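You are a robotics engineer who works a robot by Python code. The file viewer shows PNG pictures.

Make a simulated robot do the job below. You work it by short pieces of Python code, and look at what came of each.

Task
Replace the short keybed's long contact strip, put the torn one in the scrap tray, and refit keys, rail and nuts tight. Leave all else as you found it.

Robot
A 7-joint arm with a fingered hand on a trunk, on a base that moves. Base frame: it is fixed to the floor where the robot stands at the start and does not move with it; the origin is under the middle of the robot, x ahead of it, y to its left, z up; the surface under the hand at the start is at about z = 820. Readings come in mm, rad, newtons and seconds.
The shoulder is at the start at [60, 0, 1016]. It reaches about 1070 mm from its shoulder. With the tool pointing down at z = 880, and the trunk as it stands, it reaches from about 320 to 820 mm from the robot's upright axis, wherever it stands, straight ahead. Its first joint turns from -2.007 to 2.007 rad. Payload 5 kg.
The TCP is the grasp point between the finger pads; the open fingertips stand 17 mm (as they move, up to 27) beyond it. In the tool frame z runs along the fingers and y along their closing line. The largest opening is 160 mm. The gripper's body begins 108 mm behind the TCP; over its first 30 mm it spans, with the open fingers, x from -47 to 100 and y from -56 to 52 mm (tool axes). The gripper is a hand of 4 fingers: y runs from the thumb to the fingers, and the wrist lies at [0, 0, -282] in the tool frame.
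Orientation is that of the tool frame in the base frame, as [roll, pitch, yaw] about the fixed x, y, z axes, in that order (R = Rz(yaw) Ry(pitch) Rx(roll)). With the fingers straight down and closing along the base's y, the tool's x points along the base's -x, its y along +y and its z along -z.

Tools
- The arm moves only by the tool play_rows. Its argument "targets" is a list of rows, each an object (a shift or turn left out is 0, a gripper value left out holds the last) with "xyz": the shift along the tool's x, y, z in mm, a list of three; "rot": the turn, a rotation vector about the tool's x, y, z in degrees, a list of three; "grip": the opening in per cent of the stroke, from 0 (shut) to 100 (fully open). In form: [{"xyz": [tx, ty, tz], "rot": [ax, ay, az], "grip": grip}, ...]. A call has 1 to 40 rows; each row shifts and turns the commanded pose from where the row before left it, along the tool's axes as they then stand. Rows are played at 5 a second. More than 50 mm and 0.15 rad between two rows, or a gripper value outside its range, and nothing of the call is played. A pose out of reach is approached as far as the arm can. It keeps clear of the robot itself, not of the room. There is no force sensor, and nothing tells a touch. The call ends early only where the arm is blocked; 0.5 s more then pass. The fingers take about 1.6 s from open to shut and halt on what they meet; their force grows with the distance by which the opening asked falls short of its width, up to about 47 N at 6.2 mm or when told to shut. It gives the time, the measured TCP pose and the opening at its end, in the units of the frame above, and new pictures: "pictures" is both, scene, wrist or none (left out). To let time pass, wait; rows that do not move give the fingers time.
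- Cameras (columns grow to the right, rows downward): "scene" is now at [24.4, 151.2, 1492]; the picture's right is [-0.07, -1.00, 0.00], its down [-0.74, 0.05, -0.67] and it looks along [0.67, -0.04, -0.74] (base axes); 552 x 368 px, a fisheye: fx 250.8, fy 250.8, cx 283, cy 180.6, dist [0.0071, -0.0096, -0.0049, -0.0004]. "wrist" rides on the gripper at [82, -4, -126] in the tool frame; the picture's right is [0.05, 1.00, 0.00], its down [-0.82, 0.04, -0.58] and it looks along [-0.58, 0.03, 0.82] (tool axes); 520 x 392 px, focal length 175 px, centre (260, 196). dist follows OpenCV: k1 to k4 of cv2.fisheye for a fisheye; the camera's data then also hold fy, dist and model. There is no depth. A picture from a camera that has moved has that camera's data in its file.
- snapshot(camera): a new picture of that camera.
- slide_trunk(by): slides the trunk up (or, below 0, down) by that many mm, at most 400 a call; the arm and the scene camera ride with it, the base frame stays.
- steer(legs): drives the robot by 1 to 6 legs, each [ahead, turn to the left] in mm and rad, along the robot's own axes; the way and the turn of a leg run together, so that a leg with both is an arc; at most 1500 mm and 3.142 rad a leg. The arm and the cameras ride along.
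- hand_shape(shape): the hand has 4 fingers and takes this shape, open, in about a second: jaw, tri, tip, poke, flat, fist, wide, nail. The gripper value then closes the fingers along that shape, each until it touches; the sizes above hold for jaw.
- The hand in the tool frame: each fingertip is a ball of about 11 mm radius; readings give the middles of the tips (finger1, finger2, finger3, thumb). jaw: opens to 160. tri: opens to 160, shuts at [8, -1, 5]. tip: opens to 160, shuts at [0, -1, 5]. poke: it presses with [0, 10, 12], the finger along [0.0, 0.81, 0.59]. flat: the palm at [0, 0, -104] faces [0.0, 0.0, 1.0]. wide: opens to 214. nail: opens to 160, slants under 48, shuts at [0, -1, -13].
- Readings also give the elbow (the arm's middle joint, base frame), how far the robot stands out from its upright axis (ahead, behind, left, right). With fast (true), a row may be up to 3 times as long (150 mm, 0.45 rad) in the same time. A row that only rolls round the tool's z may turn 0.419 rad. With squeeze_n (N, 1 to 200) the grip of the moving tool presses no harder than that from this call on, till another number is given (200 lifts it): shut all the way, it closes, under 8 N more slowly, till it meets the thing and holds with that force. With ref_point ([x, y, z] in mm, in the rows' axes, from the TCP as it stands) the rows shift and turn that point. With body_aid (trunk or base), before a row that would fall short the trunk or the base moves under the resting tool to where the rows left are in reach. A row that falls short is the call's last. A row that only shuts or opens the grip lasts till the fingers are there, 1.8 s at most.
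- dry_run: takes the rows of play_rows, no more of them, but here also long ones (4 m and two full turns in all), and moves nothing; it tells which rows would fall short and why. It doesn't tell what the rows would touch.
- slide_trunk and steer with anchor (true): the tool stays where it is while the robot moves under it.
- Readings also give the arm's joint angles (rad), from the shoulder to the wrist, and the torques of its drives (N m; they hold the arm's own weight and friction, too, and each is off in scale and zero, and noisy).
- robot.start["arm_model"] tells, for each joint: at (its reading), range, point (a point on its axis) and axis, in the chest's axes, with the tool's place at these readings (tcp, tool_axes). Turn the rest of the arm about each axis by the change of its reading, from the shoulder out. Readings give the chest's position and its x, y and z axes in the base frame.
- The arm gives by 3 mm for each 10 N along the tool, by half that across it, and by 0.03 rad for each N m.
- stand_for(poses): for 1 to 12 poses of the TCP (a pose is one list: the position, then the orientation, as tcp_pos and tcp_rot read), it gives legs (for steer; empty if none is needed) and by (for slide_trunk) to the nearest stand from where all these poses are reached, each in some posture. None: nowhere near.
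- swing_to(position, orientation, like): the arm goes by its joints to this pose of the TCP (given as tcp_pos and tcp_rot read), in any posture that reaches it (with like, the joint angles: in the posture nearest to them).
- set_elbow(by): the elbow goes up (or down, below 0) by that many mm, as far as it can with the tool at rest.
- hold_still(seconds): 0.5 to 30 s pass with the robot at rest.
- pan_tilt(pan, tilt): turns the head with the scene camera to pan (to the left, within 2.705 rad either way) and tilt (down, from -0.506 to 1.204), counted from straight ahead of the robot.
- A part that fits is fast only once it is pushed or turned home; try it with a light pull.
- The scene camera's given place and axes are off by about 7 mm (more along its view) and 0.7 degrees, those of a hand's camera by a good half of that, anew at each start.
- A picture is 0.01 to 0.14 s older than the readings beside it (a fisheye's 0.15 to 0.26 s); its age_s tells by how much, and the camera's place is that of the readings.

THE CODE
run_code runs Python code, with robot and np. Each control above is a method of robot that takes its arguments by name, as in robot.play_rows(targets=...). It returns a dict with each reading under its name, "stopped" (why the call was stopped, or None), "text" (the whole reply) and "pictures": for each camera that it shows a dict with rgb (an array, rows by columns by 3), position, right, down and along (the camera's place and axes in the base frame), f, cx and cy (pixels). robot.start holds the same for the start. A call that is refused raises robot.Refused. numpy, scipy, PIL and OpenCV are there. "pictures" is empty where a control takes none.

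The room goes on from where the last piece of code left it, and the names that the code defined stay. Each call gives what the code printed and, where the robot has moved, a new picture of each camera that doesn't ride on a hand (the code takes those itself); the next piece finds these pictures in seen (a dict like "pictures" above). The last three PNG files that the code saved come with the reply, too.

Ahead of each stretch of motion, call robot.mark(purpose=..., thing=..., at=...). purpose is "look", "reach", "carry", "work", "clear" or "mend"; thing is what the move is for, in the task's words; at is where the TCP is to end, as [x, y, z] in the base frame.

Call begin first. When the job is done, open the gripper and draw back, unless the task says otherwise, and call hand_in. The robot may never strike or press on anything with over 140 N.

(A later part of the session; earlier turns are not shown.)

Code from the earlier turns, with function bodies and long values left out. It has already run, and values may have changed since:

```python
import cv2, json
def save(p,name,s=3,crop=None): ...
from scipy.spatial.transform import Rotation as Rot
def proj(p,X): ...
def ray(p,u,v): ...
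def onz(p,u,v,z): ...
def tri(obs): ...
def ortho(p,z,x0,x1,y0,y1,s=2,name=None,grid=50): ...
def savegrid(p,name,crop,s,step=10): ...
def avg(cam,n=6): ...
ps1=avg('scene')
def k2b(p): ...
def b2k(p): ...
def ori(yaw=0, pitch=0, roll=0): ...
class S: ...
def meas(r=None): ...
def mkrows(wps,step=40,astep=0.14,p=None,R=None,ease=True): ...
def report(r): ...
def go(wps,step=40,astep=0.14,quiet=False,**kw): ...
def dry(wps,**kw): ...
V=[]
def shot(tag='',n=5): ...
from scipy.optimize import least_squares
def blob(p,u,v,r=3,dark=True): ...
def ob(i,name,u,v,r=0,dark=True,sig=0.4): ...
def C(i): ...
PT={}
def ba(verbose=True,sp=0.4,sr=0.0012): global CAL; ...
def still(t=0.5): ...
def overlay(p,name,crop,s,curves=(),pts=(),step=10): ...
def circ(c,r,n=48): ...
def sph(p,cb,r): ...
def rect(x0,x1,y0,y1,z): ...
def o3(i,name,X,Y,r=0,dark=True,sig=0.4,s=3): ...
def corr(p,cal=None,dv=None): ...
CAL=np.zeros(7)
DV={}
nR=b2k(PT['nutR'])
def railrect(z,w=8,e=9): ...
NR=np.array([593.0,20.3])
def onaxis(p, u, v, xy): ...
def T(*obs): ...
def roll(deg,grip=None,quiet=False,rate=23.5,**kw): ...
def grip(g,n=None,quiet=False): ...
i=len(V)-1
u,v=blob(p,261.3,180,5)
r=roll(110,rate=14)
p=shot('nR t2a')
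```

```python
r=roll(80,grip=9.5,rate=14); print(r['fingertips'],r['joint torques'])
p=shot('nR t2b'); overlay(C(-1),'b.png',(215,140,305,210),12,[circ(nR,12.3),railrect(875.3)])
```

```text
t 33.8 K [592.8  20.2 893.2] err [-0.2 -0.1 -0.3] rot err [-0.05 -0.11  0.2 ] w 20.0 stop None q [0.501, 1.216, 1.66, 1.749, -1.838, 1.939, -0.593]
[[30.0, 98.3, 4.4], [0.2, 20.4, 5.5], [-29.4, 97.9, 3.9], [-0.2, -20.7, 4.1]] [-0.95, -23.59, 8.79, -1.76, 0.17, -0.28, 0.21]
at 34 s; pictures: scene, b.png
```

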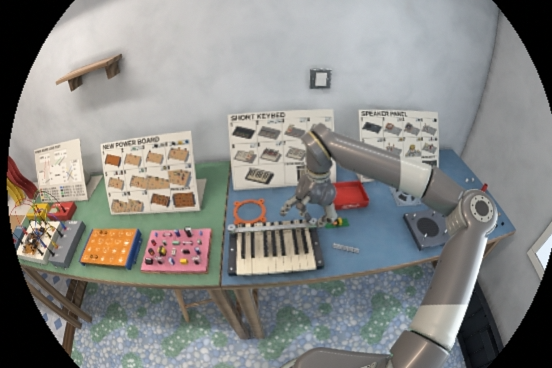

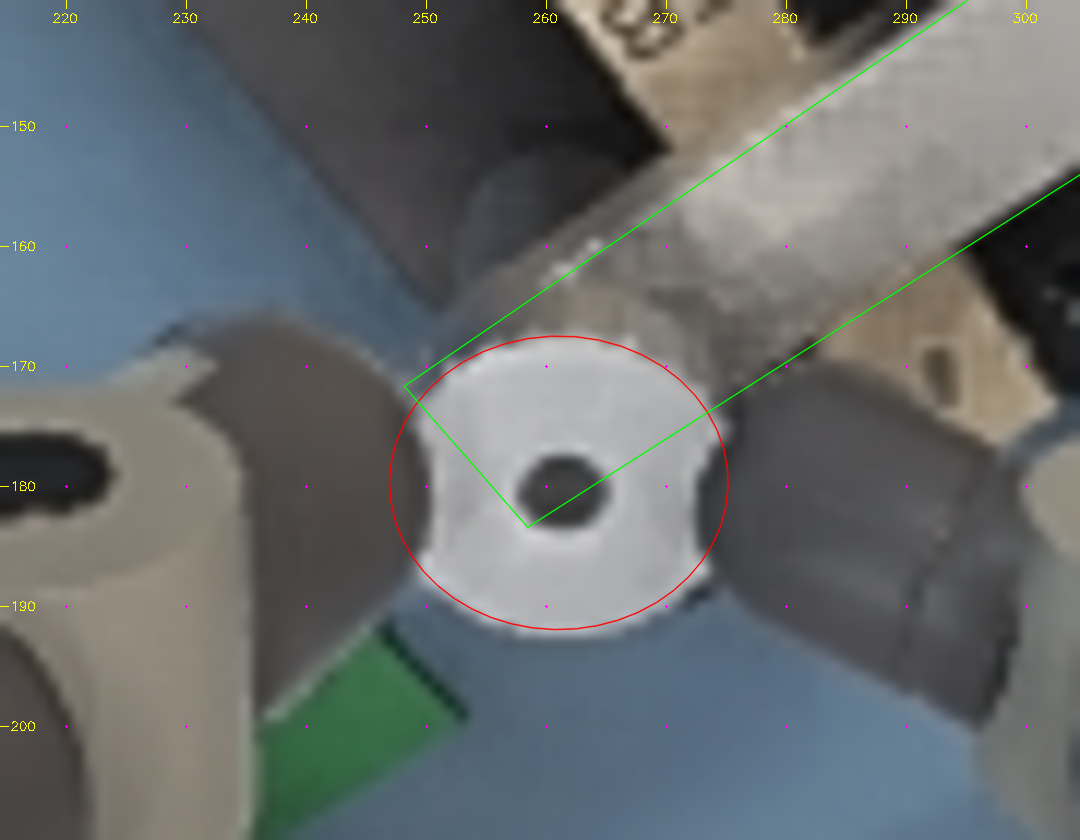

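```python
iA=len(V)-1
grip(24)
roll(-215)
grip(10,11)
r=roll(215,rate=17); print(r['fingertips'],r['joint torques'])
p=shot('nR t3'); iB=len(V)-1
def shift(a,b,box):
    A=a['rgb'].mean(2).astype(np.float32); B=b['rgb'].mean(2).astype(np.float32)
    m=np.zeros(A.shape,np.uint8); m[box[1]:box[3],box[0]:box[2]]=255
    W=np.eye(2,3,dtype=np.float32)
    cc,W=cv2.findTransformECC(B,A,W,cv2.MOTION_TRANSLATION,(3,100,1e-6),m,1); return -W[:,2],round(cc,3)
print('nut',shift(V[iA],V[iB],(254,174,269,188)),'keys',shift(V[iA],V[iB],(255,120,300,150)),shift(V[iA],V[iB],(286,160,300,174)))
overlay(C(iB),'b.png',(215,140,305,210),12,[circ(nR,12.3),railrect(875.3)])
```

```text
t 35.3 K [592.6  20.4 893.2] err [-0.4  0.1 -0.3] rot err [-0.18 -0.07 -0.03] w 37.7 stop None q [0.501, 1.216, 1.662, 1.751, -1.84, 1.939, -0.59]
   tips [0.5, 30.0, 5.6] [0.7, -32.2, 2.8] tq [-0.9, -23.59, 8.17, -1.78, 0.05, -0.19, 0.19]
t 37.9 K [593.4  20.8 893.3] err [ 0.4  0.5 -0.2] rot err [ 0.22 -0.15 -0.18] w 38.0 stop None q [0.431, 1.539, 1.918, 1.751, -2.412, 2.44, 2.932]
t 39.4 K [593.2  20.7 893.1] err [ 0.2  0.4 -0.4] rot err [ 0.19 -0.04  0.17] w 22.0 stop None q [0.431, 1.538, 1.916, 1.751, -2.409, 2.44, 2.927]
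   tips [-0.6, 20.2, 5.9] [1.2, -23.9, 3.1] tq [-0.9, -25.57, 9.39, 0.63, -0.16, -0.07, 0.2]
t 42.6 K [592.   18.9 893.9] err [-1.  -1.4  0.4] rot err [-0.03  0.02  0.2 ] w 21.3 stop None q [0.501, 1.215, 1.655, 1.749, -1.831, 1.934, -0.592]
[[30.4, 102.2, 1.8], [0.6, 21.3, 6.0], [-30.1, 94.7, 3.8], [-0.1, -22.5, 4.0]] [-0.87, -23.3, 8.09, -1.47, 0.99, 0.39, 0.16]
nut (array([0.16, 0.88], dtype=float32), 0.982) keys (array([0.37, 0.55], dtype=float32), 0.977) (array([0.38, 0.68], dtype=float32), 0.965)
at 43 s; pictures: scene, b.png
```

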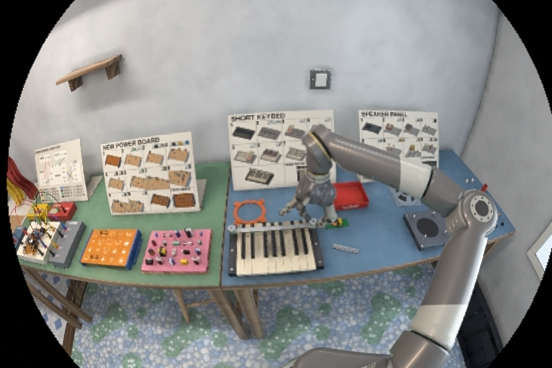

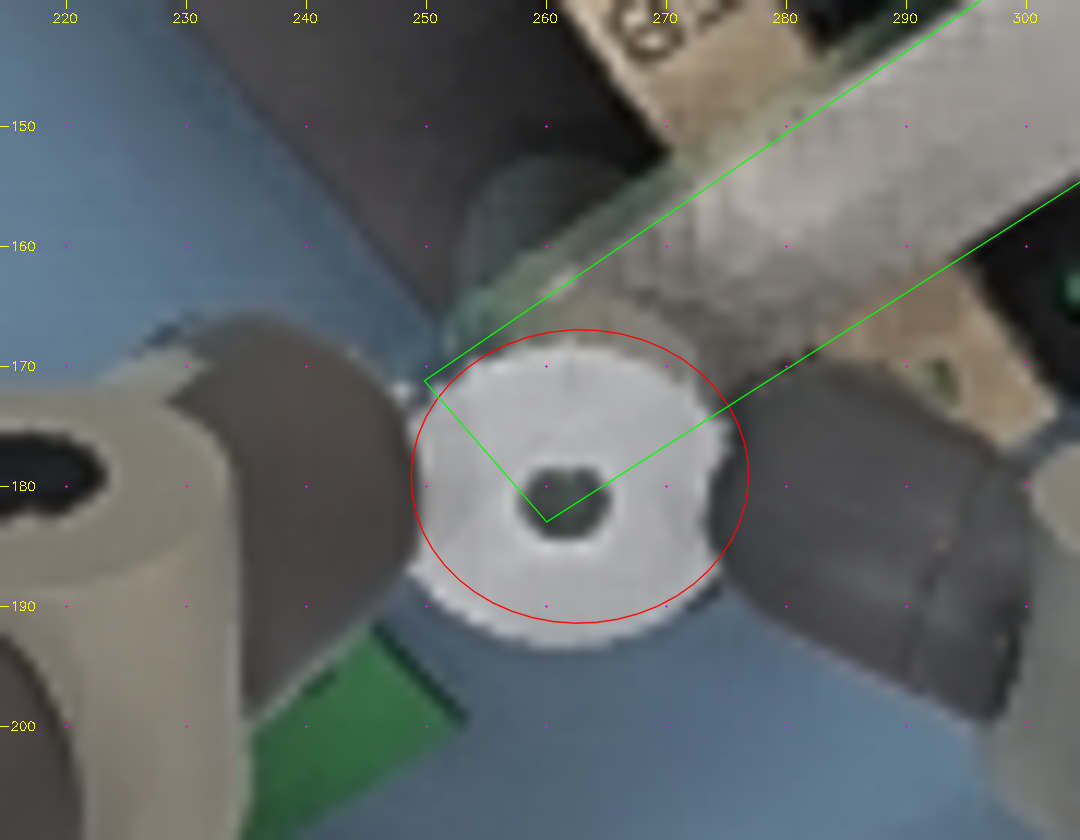

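```python
def rollrows(deg,rate):
    n=int(np.ceil(abs(deg)/rate))+1; w=np.ones(n); w[0]=w[-1]=0.4
    return [{'rot':[0,0,float(-deg*a/w.sum())]} for a in w]
def play(rows,quiet=False,**kw):
    r=robot.play_rows(targets=rows,**kw); S.last=r
    for w in rows:
        S.p=S.p+S.R@np.array(w.get('xyz',[0,0,0]),float); S.R=S.R@Rot.from_rotvec(w.get('rot',[0,0,0]),degrees=True).as_matrix()
    if r['stopped']: print('STOPPED',r['text']); S.p,S.R=meas(r)
    if not quiet: report(r)
    return r
def stroke(deg,zg,dz,n=11,rate=18,g=10):
    # open, wind back to grip height zg, pinch, turn by deg with a shift dz (up)
    rows=[{'grip':23}]; back=rollrows(-deg,22); back[0]['xyz']=[0,0,float(S.p[2]-zg)]
    back[0]['rot'][2]=float(np.clip(back[0]['rot'][2],-8,8)); rest=deg-sum(w['rot'][2] for w in back)
    back[-1]['rot'][2]+=rest
    fw=rollrows(deg,rate); fw[0]['xyz']=[0,0,-dz]
    return play(rows+back+[{'grip':g}]+fw,squeeze_n=n)
def rise(i0,i1):
    a,ca=shift(V[i0],V[i1],(254,174,269,188)); b,cb=shift(V[i0],V[i1],(255,120,300,150)); c,cc=shift(V[i0],V[i1],(286,160,300,174))
    print('nut',a,'bg',b,c,'rise ~',round(float(a[1]-c[1])/0.56,2),ca,cb,cc)
zg=893.5
for k in range(2):
    r=stroke(215,zg,2); print(r['fingertips']); shot('nR s'); rise(iA,len(V)-1); zg+=0.6
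overlay(C(-1),'b.png',(215,140,305,210),12,[circ(nR,12.3),railrect(875.3)])
```

```text
t 50.3 K [594.3  21.1 895.5] err [1.3 0.8 0. ] rot err [-0.12  0.18  0.14] w 21.9 stop None q [0.496, 1.204, 1.653, 1.74, -1.822, 1.936, -0.597]
[[29.9, 96.1, 3.8], [0.2, 19.4, 7.2], [-30.1, 94.7, 3.8], [-0.1, -22.4, 3.0]]
nut [-1.16 -0.83] bg [-0.97 -1.02] [-1.41 -0.61] rise ~ -0.4 0.981 0.984 0.939
t 58.0 K [592.9  20.2 895.1] err [-0.1 -0.1 -1. ] rot err [-0.11 -0.36  0.49] w 19.4 stop None q [0.503, 1.199, 1.653, 1.751, -1.817, 1.923, -0.595]
[[29.7, 94.6, 4.0], [-0.6, 19.9, 6.1], [-29.9, 96.4, 3.9], [-0.3, -20.9, 3.9]]
nut [-0.22 -0.38] bg [-0.12 -0.77] [-0.74 -0.76] rise ~ 0.69 0.981 0.985 0.918
at 58 s; pictures: scene, b.png
```

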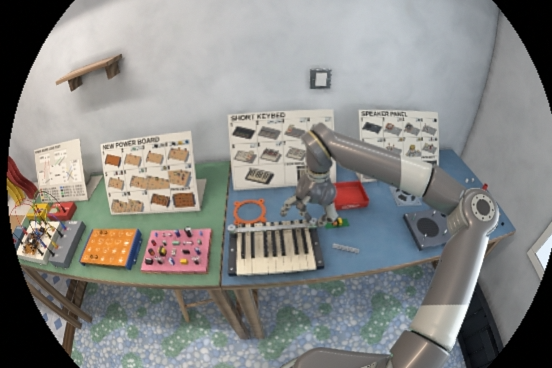

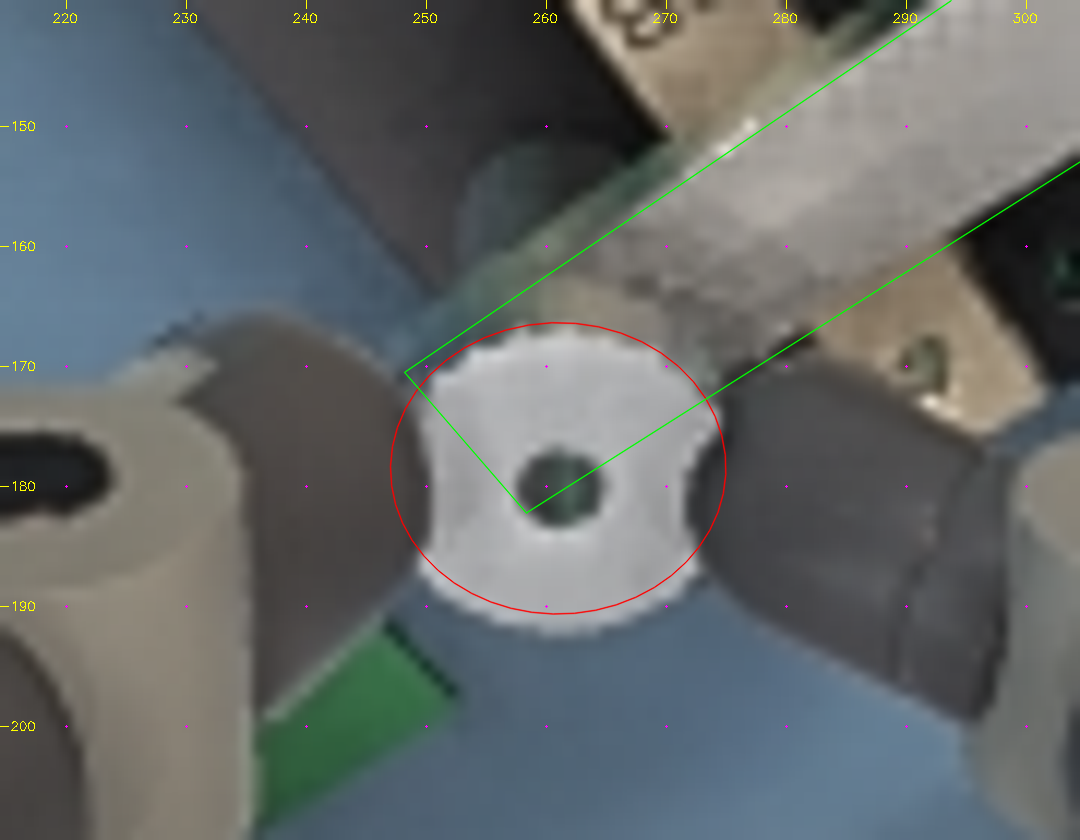

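```python
from scipy.ndimage import map_coordinates, gaussian_filter
def gray(p): return cv2.cvtColor(p['rgb'],cv2.COLOR_RGB2GRAY)
def hitk(p,u,v):
    for z,test in ((867.5,lambda q:438<q[0]<622 and 37<q[1]<270),(846,lambda q:455<q[0]<632 and 7<q[1]<296),(824,lambda q:q[0]>425)):
        X=onz(p,u,v,z)
        if ray(p,u,v)[2]<0 and test(b2k(X)): return X
    return None
def handmask():
    m=np.full((392,520),255,np.uint8); m[160:,:]=0; m[145:,385:]=0; m[140:,235:290]=0; m[188:235,228:262]=255; m[188:196,245:262]=0;  return m
def relpose(ia,ib,mask=None,ca=None):
    a=ca or C(ia); A,B=gray(V[ia]),gray(V[ib])
    f0=cv2.goodFeaturesToTrack(A,300,0.01,5,mask=handmask() if mask is None else mask)
    f1,st,er=cv2.calcOpticalFlowPyrLK(A,B,f0,None,winSize=(11,11),maxLevel=2)
    X=[];U=[]
    for x,y,s in zip(f0[:,0],f1[:,0],st[:,0]):
        h=hitk(a,*x)
        if s and h is not None: X.append(h);U.append(y)
    X=np.array(X);U=np.array(U)
    f=lambda d:np.r_[(proj(corr(V[ib],CAL,d),X)-U).ravel()/0.15,d[:3]/1.5,d[3:]/0.006]
    s=least_squares(f,np.zeros(6),loss='cauchy',x_scale=[1,1,1,.005,.005,.005]); DV[ib]=s.x
    return len(X),np.median(np.abs(s.fun[:-6]))*0.15
def rimz(i,xy,r=12.5,z0=890):
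    # height of the nut's top from its far rim and the hole
    p=C(i); g=p['rgb'][...,0].astype(float)
    c=proj(p,k2b([*xy,z0])); out=[]
    for du in (-5,-3,-1,1,3,5):
        vs=np.arange(c[1]+7,c[1]+18,0.05); a=map_coordinates(g,[vs,np.full_like(vs,c[0]+du)],order=3)
        d=-np.gradient(gaussian_filter(a,6)); k=np.argmax(d); out.append((c[0]+du,vs[k]))
    f=lambda z:[np.hypot(*(b2k(onz(p,u,v,z[0]))[:2]-xy))-r for u,v in out]
    z=least_squares(f,[z0]).x[0]
    u,v=blob(p,c[0],c[1],5); return round(z,2),onaxis(p,u,v,xy).round(2)
print(iA,len(V)); print(rimz(iA,NR))
for i in range(iA+1,len(V)): print(i,relpose(iA,i),b2k(DV[i][:3]),rimz(i,NR))
```

```text
11 15
(np.float64(890.14), array([593.23,  20.61, 889.85]))
12 (232, np.float64(0.16165995697920013)) [ 0.42  1.44 -0.68] (np.float64(890.75), array([593.23,  20.62, 890.84]))
13 (232, np.float64(0.17999488501557437)) [-0.71 -0.11  0.13] (np.float64(891.26), array([593.2 ,  20.57, 891.21]))
14 (232, np.float64(0.17524749664954697)) [-0.09  0.24  0.74] (np.float64(892.01), array([593.16,  20.52, 891.82]))
at 58 s; pictures: none, as the robot has not moved
```

```python
ztop=892.0
for k in range(4):
    r=stroke(215,ztop+3.0,2.6); shot('nR s',4); i=len(V)-1
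    q=relpose(iA,i); z,h=rimz(i,NR,z0=ztop+1); print(q,z,h,r['fingertips'][1],r['fingertips'][3])
    jump=z-ztop; ztop=z
    if jump>1.2 or jump<0.2 or r['width']<17: break
overlay(C(-1),'b.png',(215,140,305,210),12,[circ([*NR,ztop],12.5),railrect(875.3)])
```

```text
t 65.5 K [593.1  20.6 895.4] err [ 0.1  0.3 -2.2] rot err [-0.27 -0.37  0.43] w 18.9 stop None q [0.501, 1.201, 1.655, 1.751, -1.822, 1.927, -0.592]
(231, np.float64(0.18889250024494686)) 892.66 [593.18  20.55 892.44] [-0.6, 19.9, 6.1] [0.7, -21.8, 4.1]
t 73.1 K [593.6  19.7 898.1] err [ 0.6 -0.6 -0.2] rot err [0.01 0.07 0.03] w 20.8 stop None q [0.501, 1.197, 1.651, 1.745, -1.812, 1.923, -0.59]
(233, np.float64(0.23432884360732942)) 893.92 [592.92  20.19 893.84] [-0.6, 19.9, 6.1] [-0.3, -22.7, 4.0]
at 73 s; pictures: scene, b.png
```

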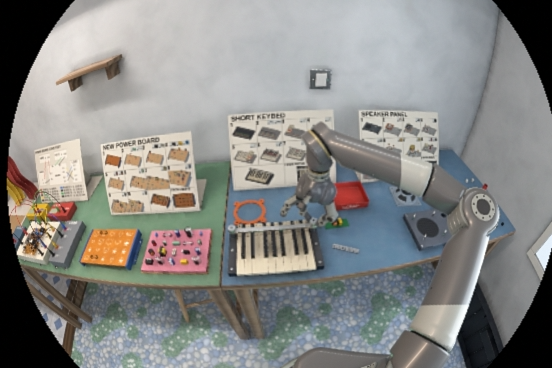

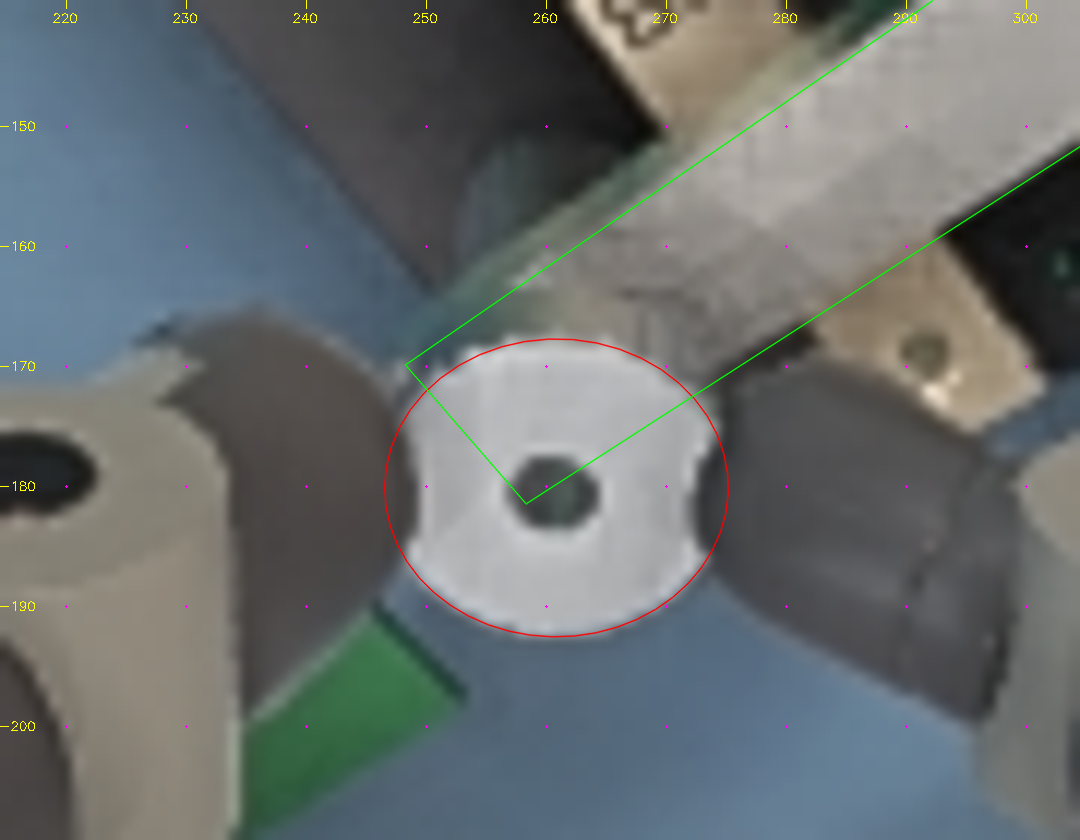

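```python
iFreeR=len(V)-1
robot.mark(purpose='carry',thing='right nut',at=list(k2b([*NR,915])))
r=go([dict(p=[*NR,903],step=2)]); print(r['fingertips'],r['joint torques'])
shot('nR lift',4); i=len(V)-1
print(relpose(iA,i),rimz(i,NR,z0=898))
overlay(C(-1),'b.png',(215,140,305,210),12,[circ([*NR,898.7],12.5),railrect(875.3)])
```

```text
t 74.2 K [591.8  20.1 904.5] err [-1.2 -0.2  1.5] rot err [ 0.07 -0.06  0.03] w 20.8 stop None q [0.501, 1.189, 1.656, 1.74, -1.805, 1.929, -0.595]
[[30.1, 93.4, 5.3], [-0.6, 19.9, 6.1], [-30.4, 95.5, 3.6], [-0.3, -22.7, 4.0]] [-0.58, -23.72, 8.99, -2.6, 0.09, -0.08, 0.12]
(228, np.float64(0.3088933594821413)) (np.float64(898.54), array([592.92,  20.19, 898.42]))
at 74 s; pictures: scene, b.png
```

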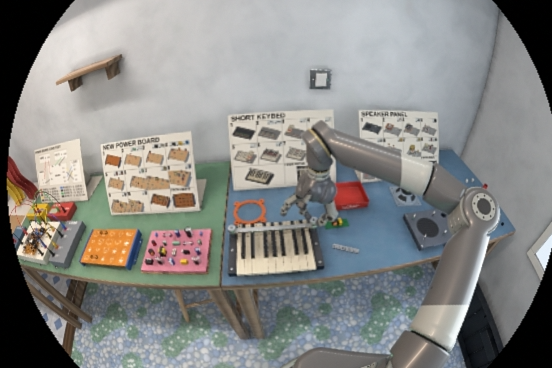

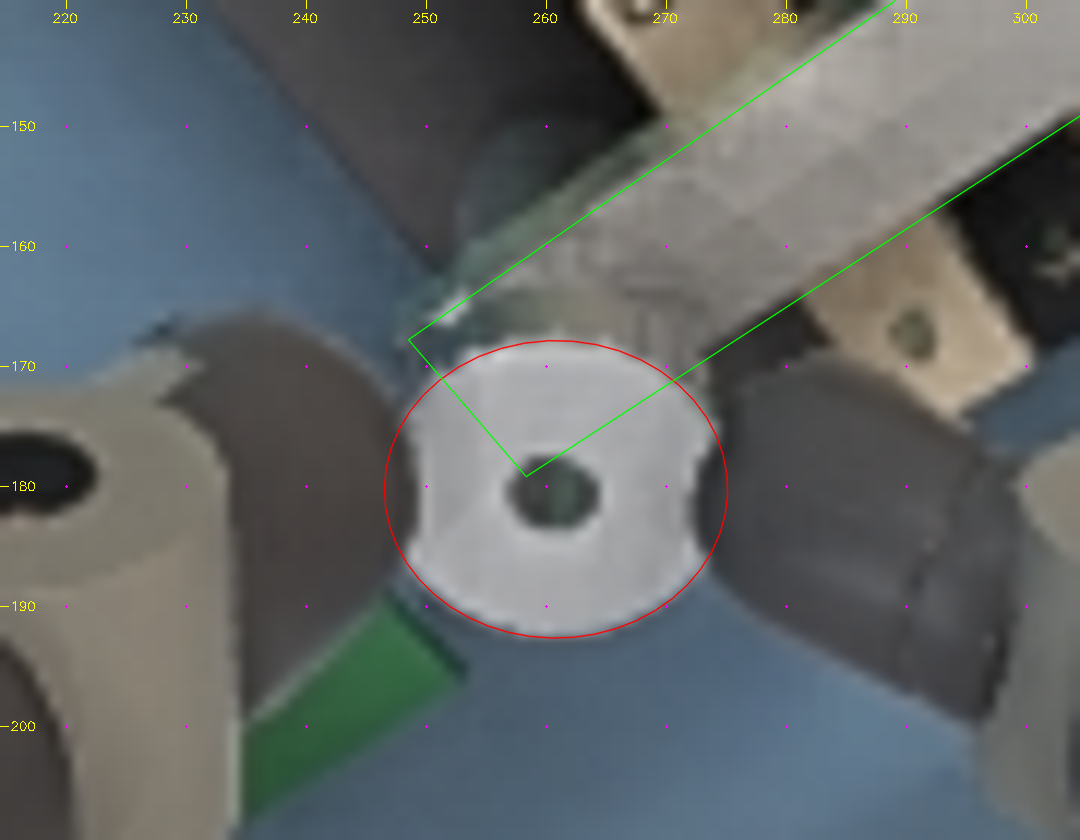

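```python
sc=avg('scene',8)
# fit the head camera on known landmarks (picture ps1 has the same head pose)
L=[('nutL',231,227.4),('nutR',313,221),('scrFL',231,268.7),('scrML',231.5,249.6),('scrFR',319,261.7),('scrMR',315.4,243.1),('r4',261.5,200.5),('r2',236.3,221.8)]
def scorr(p,x):
    M=np.stack([p['right'],p['down'],p['along']],1); q=dict(p); q['position']=p['position']+M@x[:3]
    q['right'],q['down'],q['along']=(M@Rot.from_rotvec(x[3:]).as_matrix()).T; return q
f=lambda x:np.r_[np.concatenate([proj(scorr(ps1,x),PT[n])-[u,v] for n,u,v in L])/0.4,x[:3]/6,x[3:]/0.012]
s=least_squares(f,np.zeros(6),x_scale=[5,5,5,.01,.01,.01]); SC=s.x; print(SC,(s.fun[:-6]*0.4).round(1))
def orthoK(p,z,x0,x1,y0,y1,s=2,name=None,grid=50):
    q=dict(p)
    for k in ('position','right','down','along'): q[k]=b2k(p[k])
    return ortho(q,z,x0,x1,y0,y1,s,name,grid)
orthoK(scorr(ps1,SC),823,390,900,-420,350,2,'a.png'); orthoK(C(3),823,390,900,-420,350,2,'b.png'); orthoK(C(4),823,390,900,-420,350,2,'c.png')
```

```text
[ 0.98 -1.02  1.16 -0.01 -0.02  0.  ] [-0.2 -0.1 -0.1  0.2  0.  -0.3  0.3 -0.3  0.4  0.1  0.1  0.1 -0.6  0.3  0.1  0.1]
at 74 s; pictures: a.png, b.png, c.png
```

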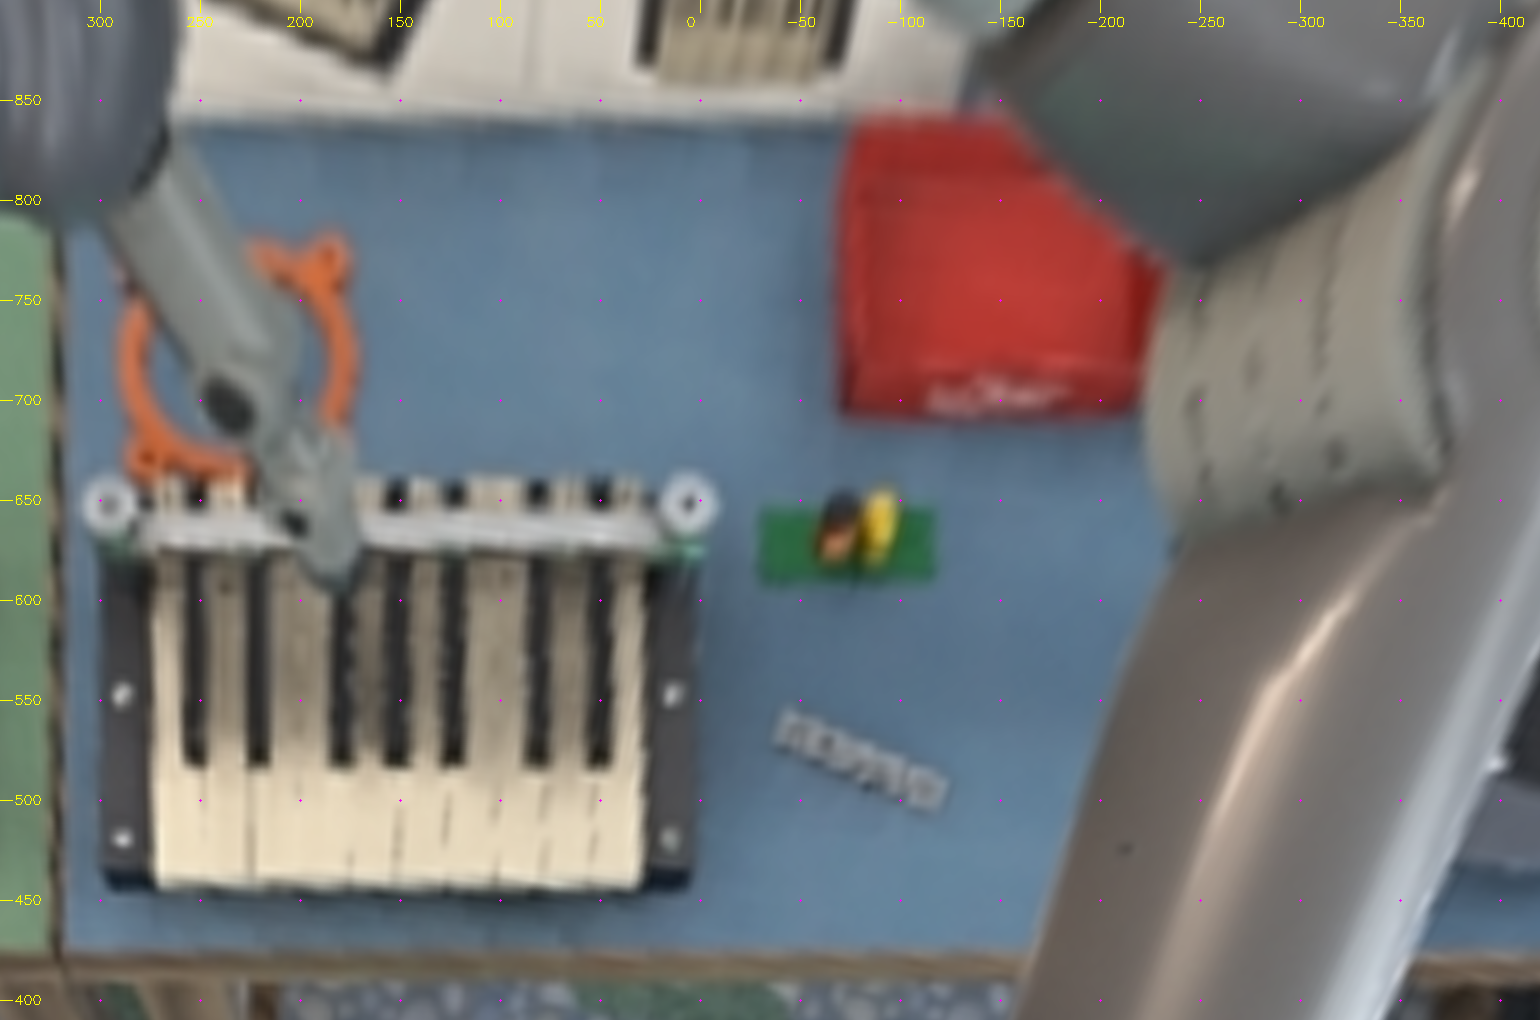

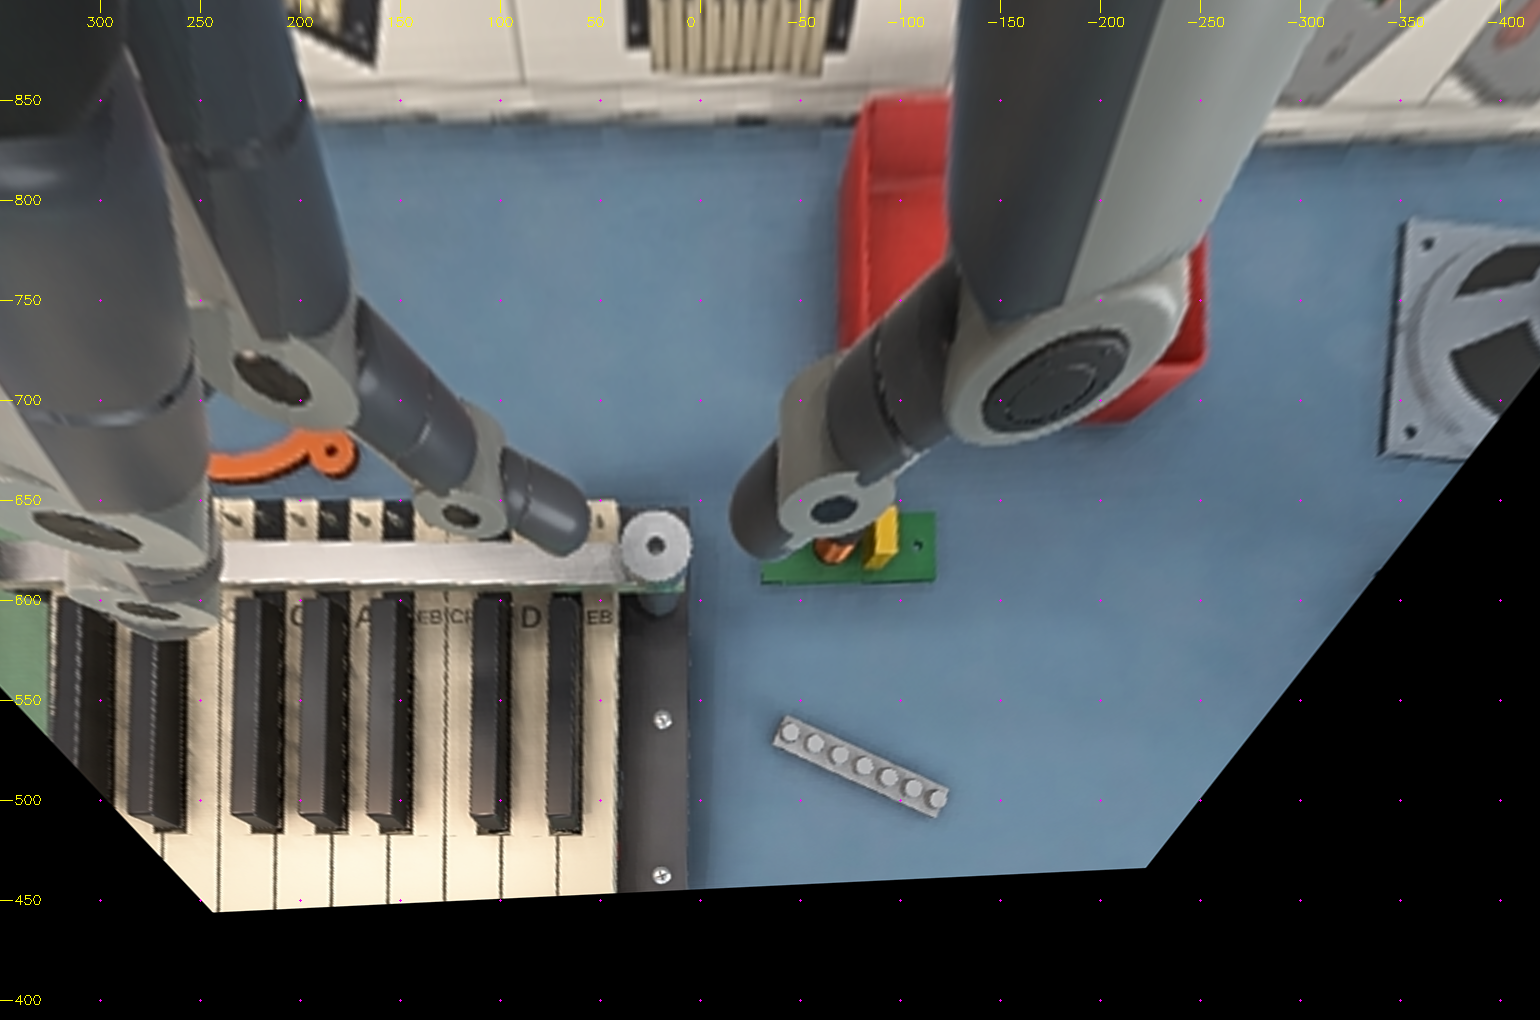

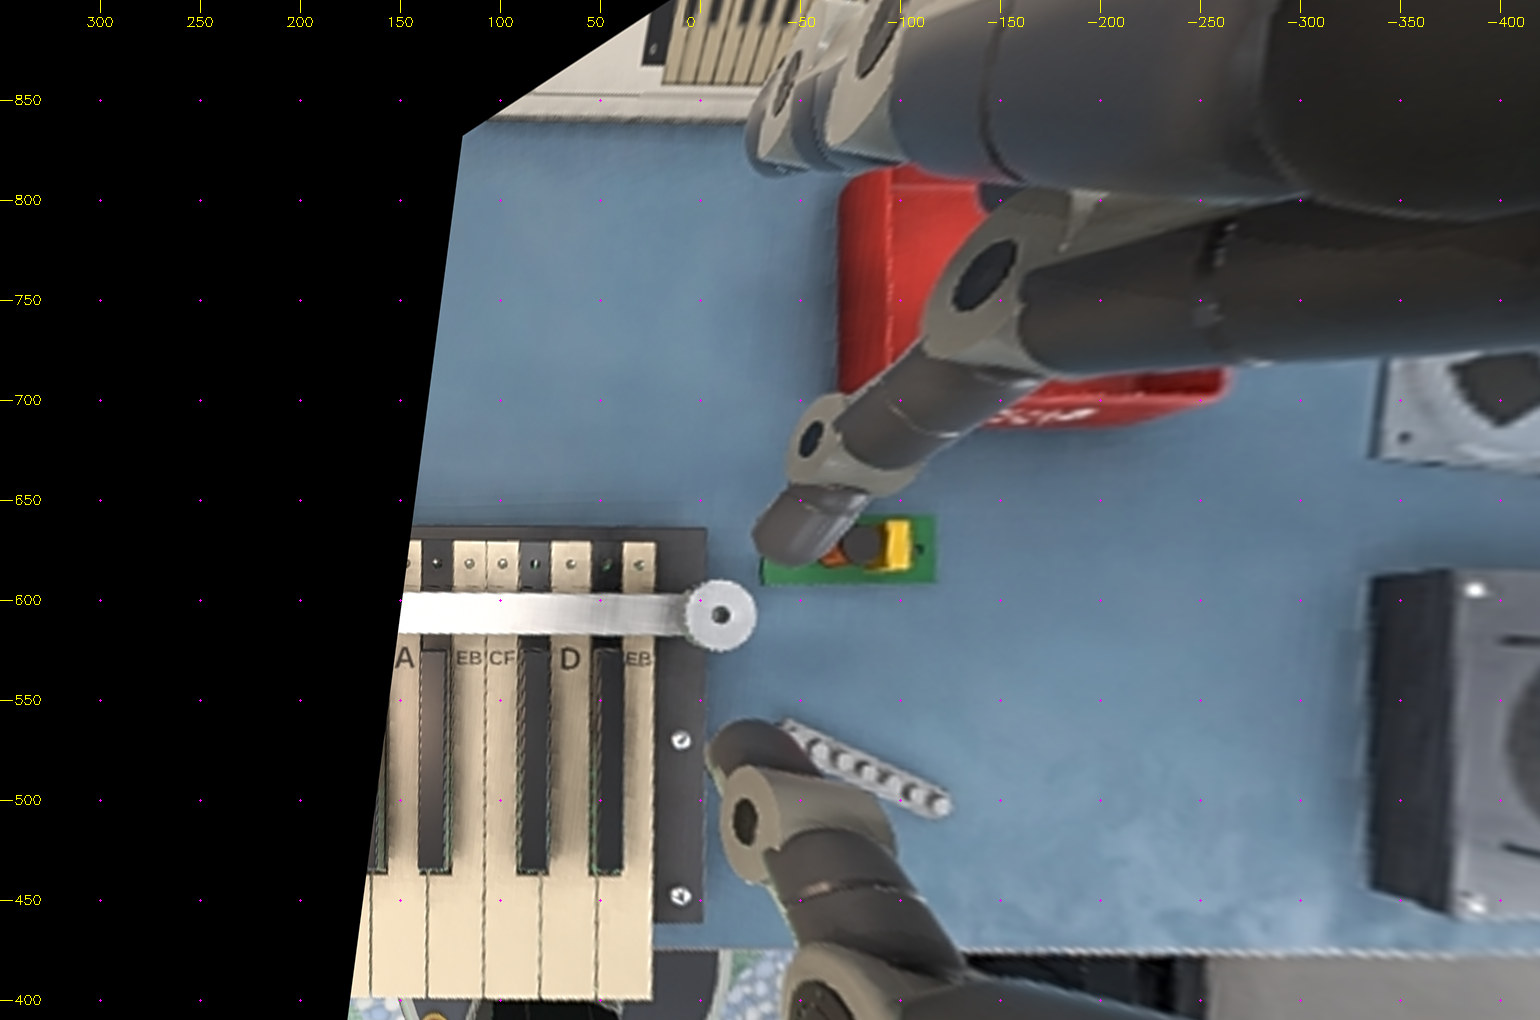

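```python
print(onaxis(C(8),226,148.3,[631.8,6.8]), onaxis(C(8),223.5,155.5,[631.8,6.8]))
savegrid(V[8],'a.png',(290,55,420,160),10,5); savegrid(V[3],'b.png',(120,35,225,115),12,5); savegrid(V[5],'c.png',(300,150,380,185),16,5)
```

```text
[632.06   6.57 825.92] [631.54   7.03 846.82]
at 74 s; pictures: a.png, b.png, c.png
```

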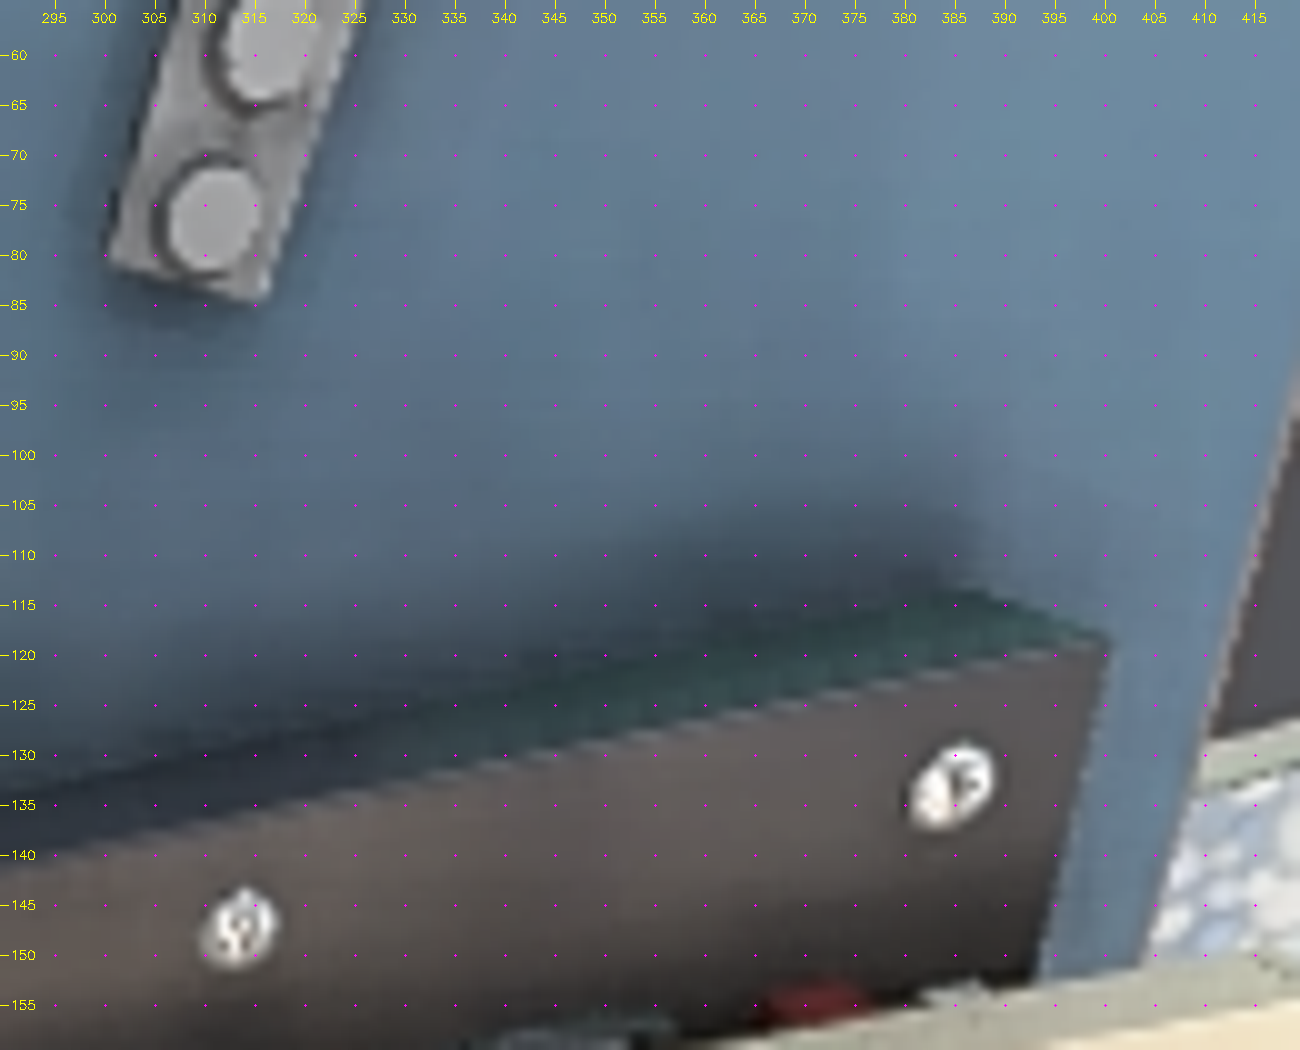

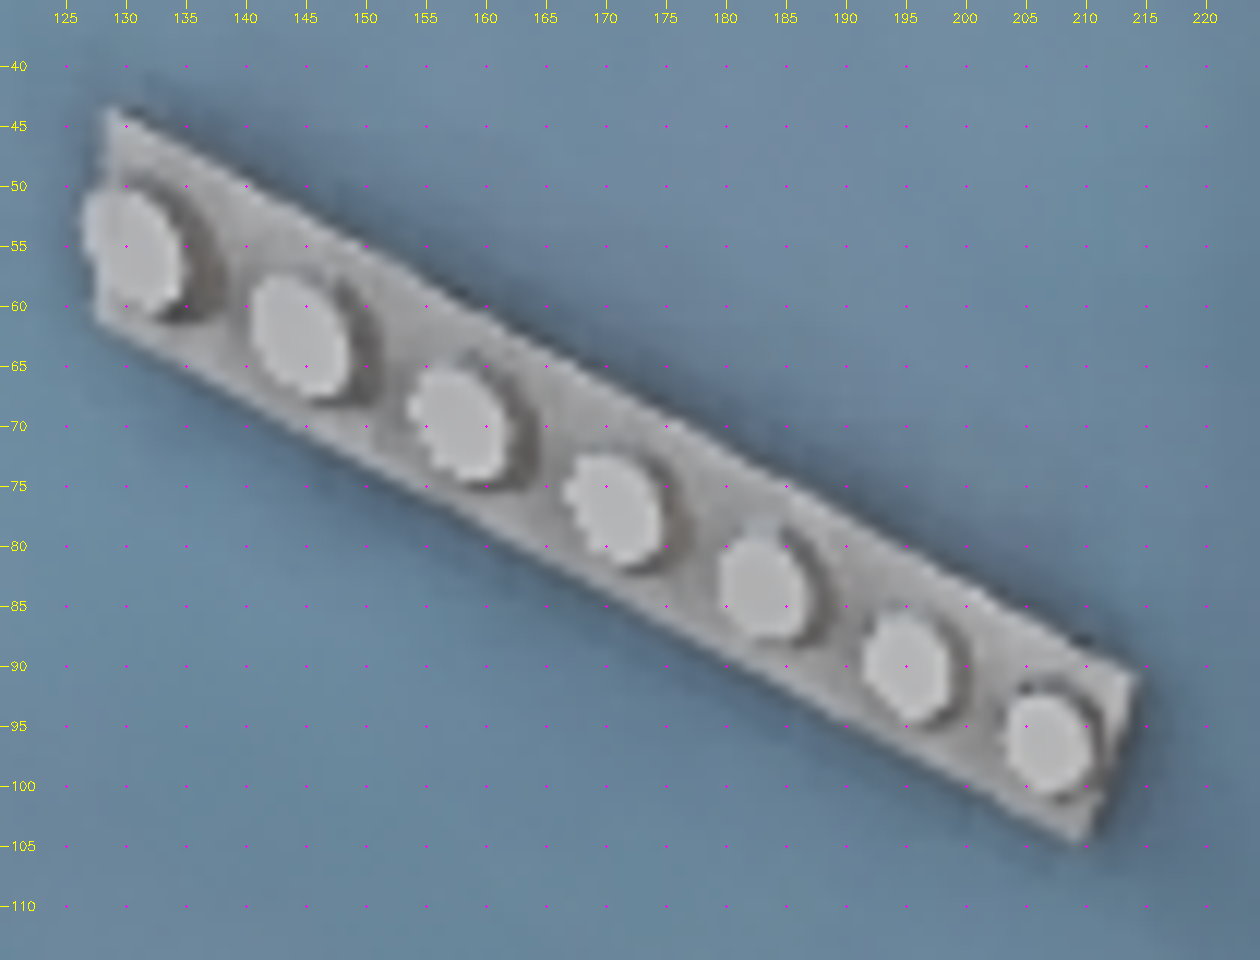

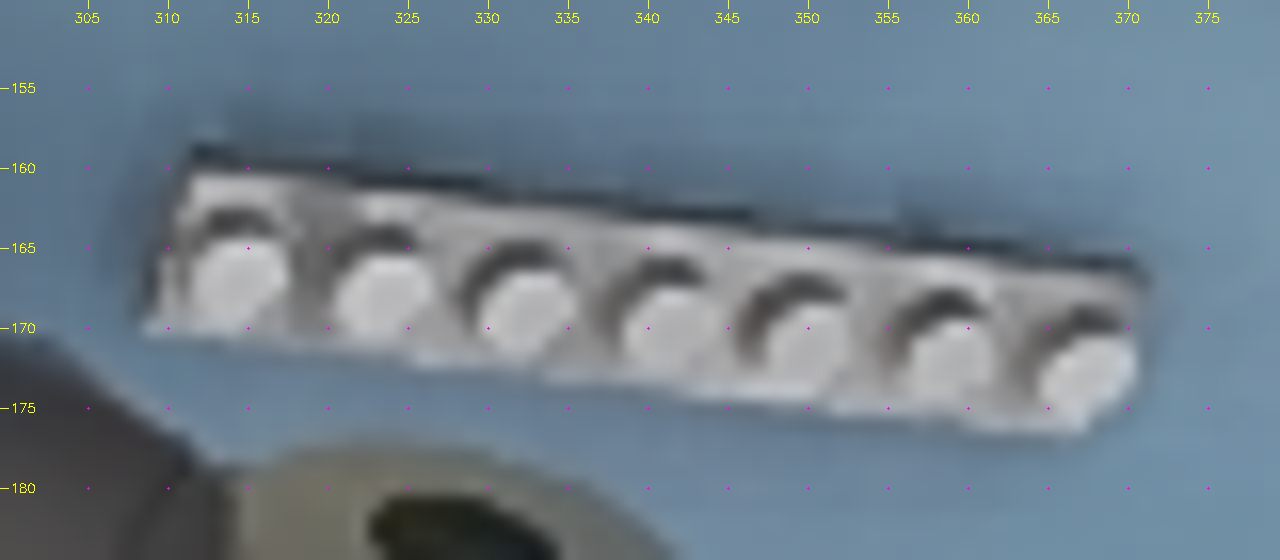

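```python
a=T((8,400.5,118.3),(4,162.3,170.7)); print(onaxis(C(8),386,113.3,a[:2]))
print('domes'); d1=T((3,206.9,96.3),(5,314.2,166.8),(8,311.2,76.2)); d7=T((3,130.6,55.5),(5,367.4,172.5)); d4=T((3,170.7,77),(5,341.3,170))
print('corners'); T((3,214.5,90.8),(5,308.4,170.3),(8,316,84.8)); T((3,210,105),(5,311.5,160.2),(8,300.7,80.6)); T((3,128.3,43.4),(5,367.3,176.6)); T((3,127.4,61.2),(5,371.3,166.8))
print(onaxis(C(5),311.6,158.5,T((3,210,105),(5,311.5,160.2),(8,300.7,80.6))[:2]))
print(np.linalg.norm(d7-d1)/6)
```

```text
[453.4   7.9 844.9] [(0.5, -0.0), (0.3, -0.1)]
[453.31   7.81 820.39]
domes
[532.9 -42.9 830.8] [(0.0, -0.2), (0.2, -0.0), (-0.2, 0.3)]
[ 501.  -114.2  830.7] [(0.4, 0.1), (0.3, 0.0)]
[517.  -78.4 831.6] [(0.2, 0.0), (0.1, 0.0)]
corners
[527.6 -34.9 826.7] [(0.0, -0.1), (0.1, -0.0), (-0.0, 0.2)]
[541.9 -41.4 827.1] [(0.1, -0.2), (0.2, 0.0), (-0.3, 0.3)]
[ 491.5 -115.7  827. ] [(-0.2, -0.0), (-0.1, -0.0)]
[ 505.8 -121.6  826.3] [(0.7, 0.1), (0.5, 0.0)]
[541.9 -41.4 827.1] [(0.1, -0.2), (0.2, 0.0), (-0.3, 0.3)]
[542.26 -42.3  822.56]
13.010654635837277
at 74 s; pictures: none, as the robot has not moved
```

```python
ZT=823.5; PR=np.array([688.,15.])
robot.mark(purpose='carry',thing='right nut',at=list(k2b([*PR,841.5])))
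r=go([dict(p=[596,20,913],step=12),dict(p=[640,18,912],step=25),dict(p=[680,15.5,895],step=25),dict(p=[*PR,865],step=20),dict(p=[*PR,848],step=10),dict(p=[*PR,841.5],step=3)])
print(r['joint torques'])
p=shot('nR down',4); save(p,'a.png',3); print(blob(p,260.5,180.5,5))
```

```text
t 77.0 K [687.5  14.7 840.3] err [-0.5 -0.3 -1.2] rot err [ 0.01  0.07 -0.09] w 20.8 stop None q [0.318, 1.283, 1.496, 1.428, -1.868, 1.868, -0.728]
[-0.05, -29.48, 8.59, -1.21, 0.02, -0.11, 0.1]
(np.float64(260.6567425079361), np.float64(180.64266036442967))
at 77 s; pictures: scene, a.png
```

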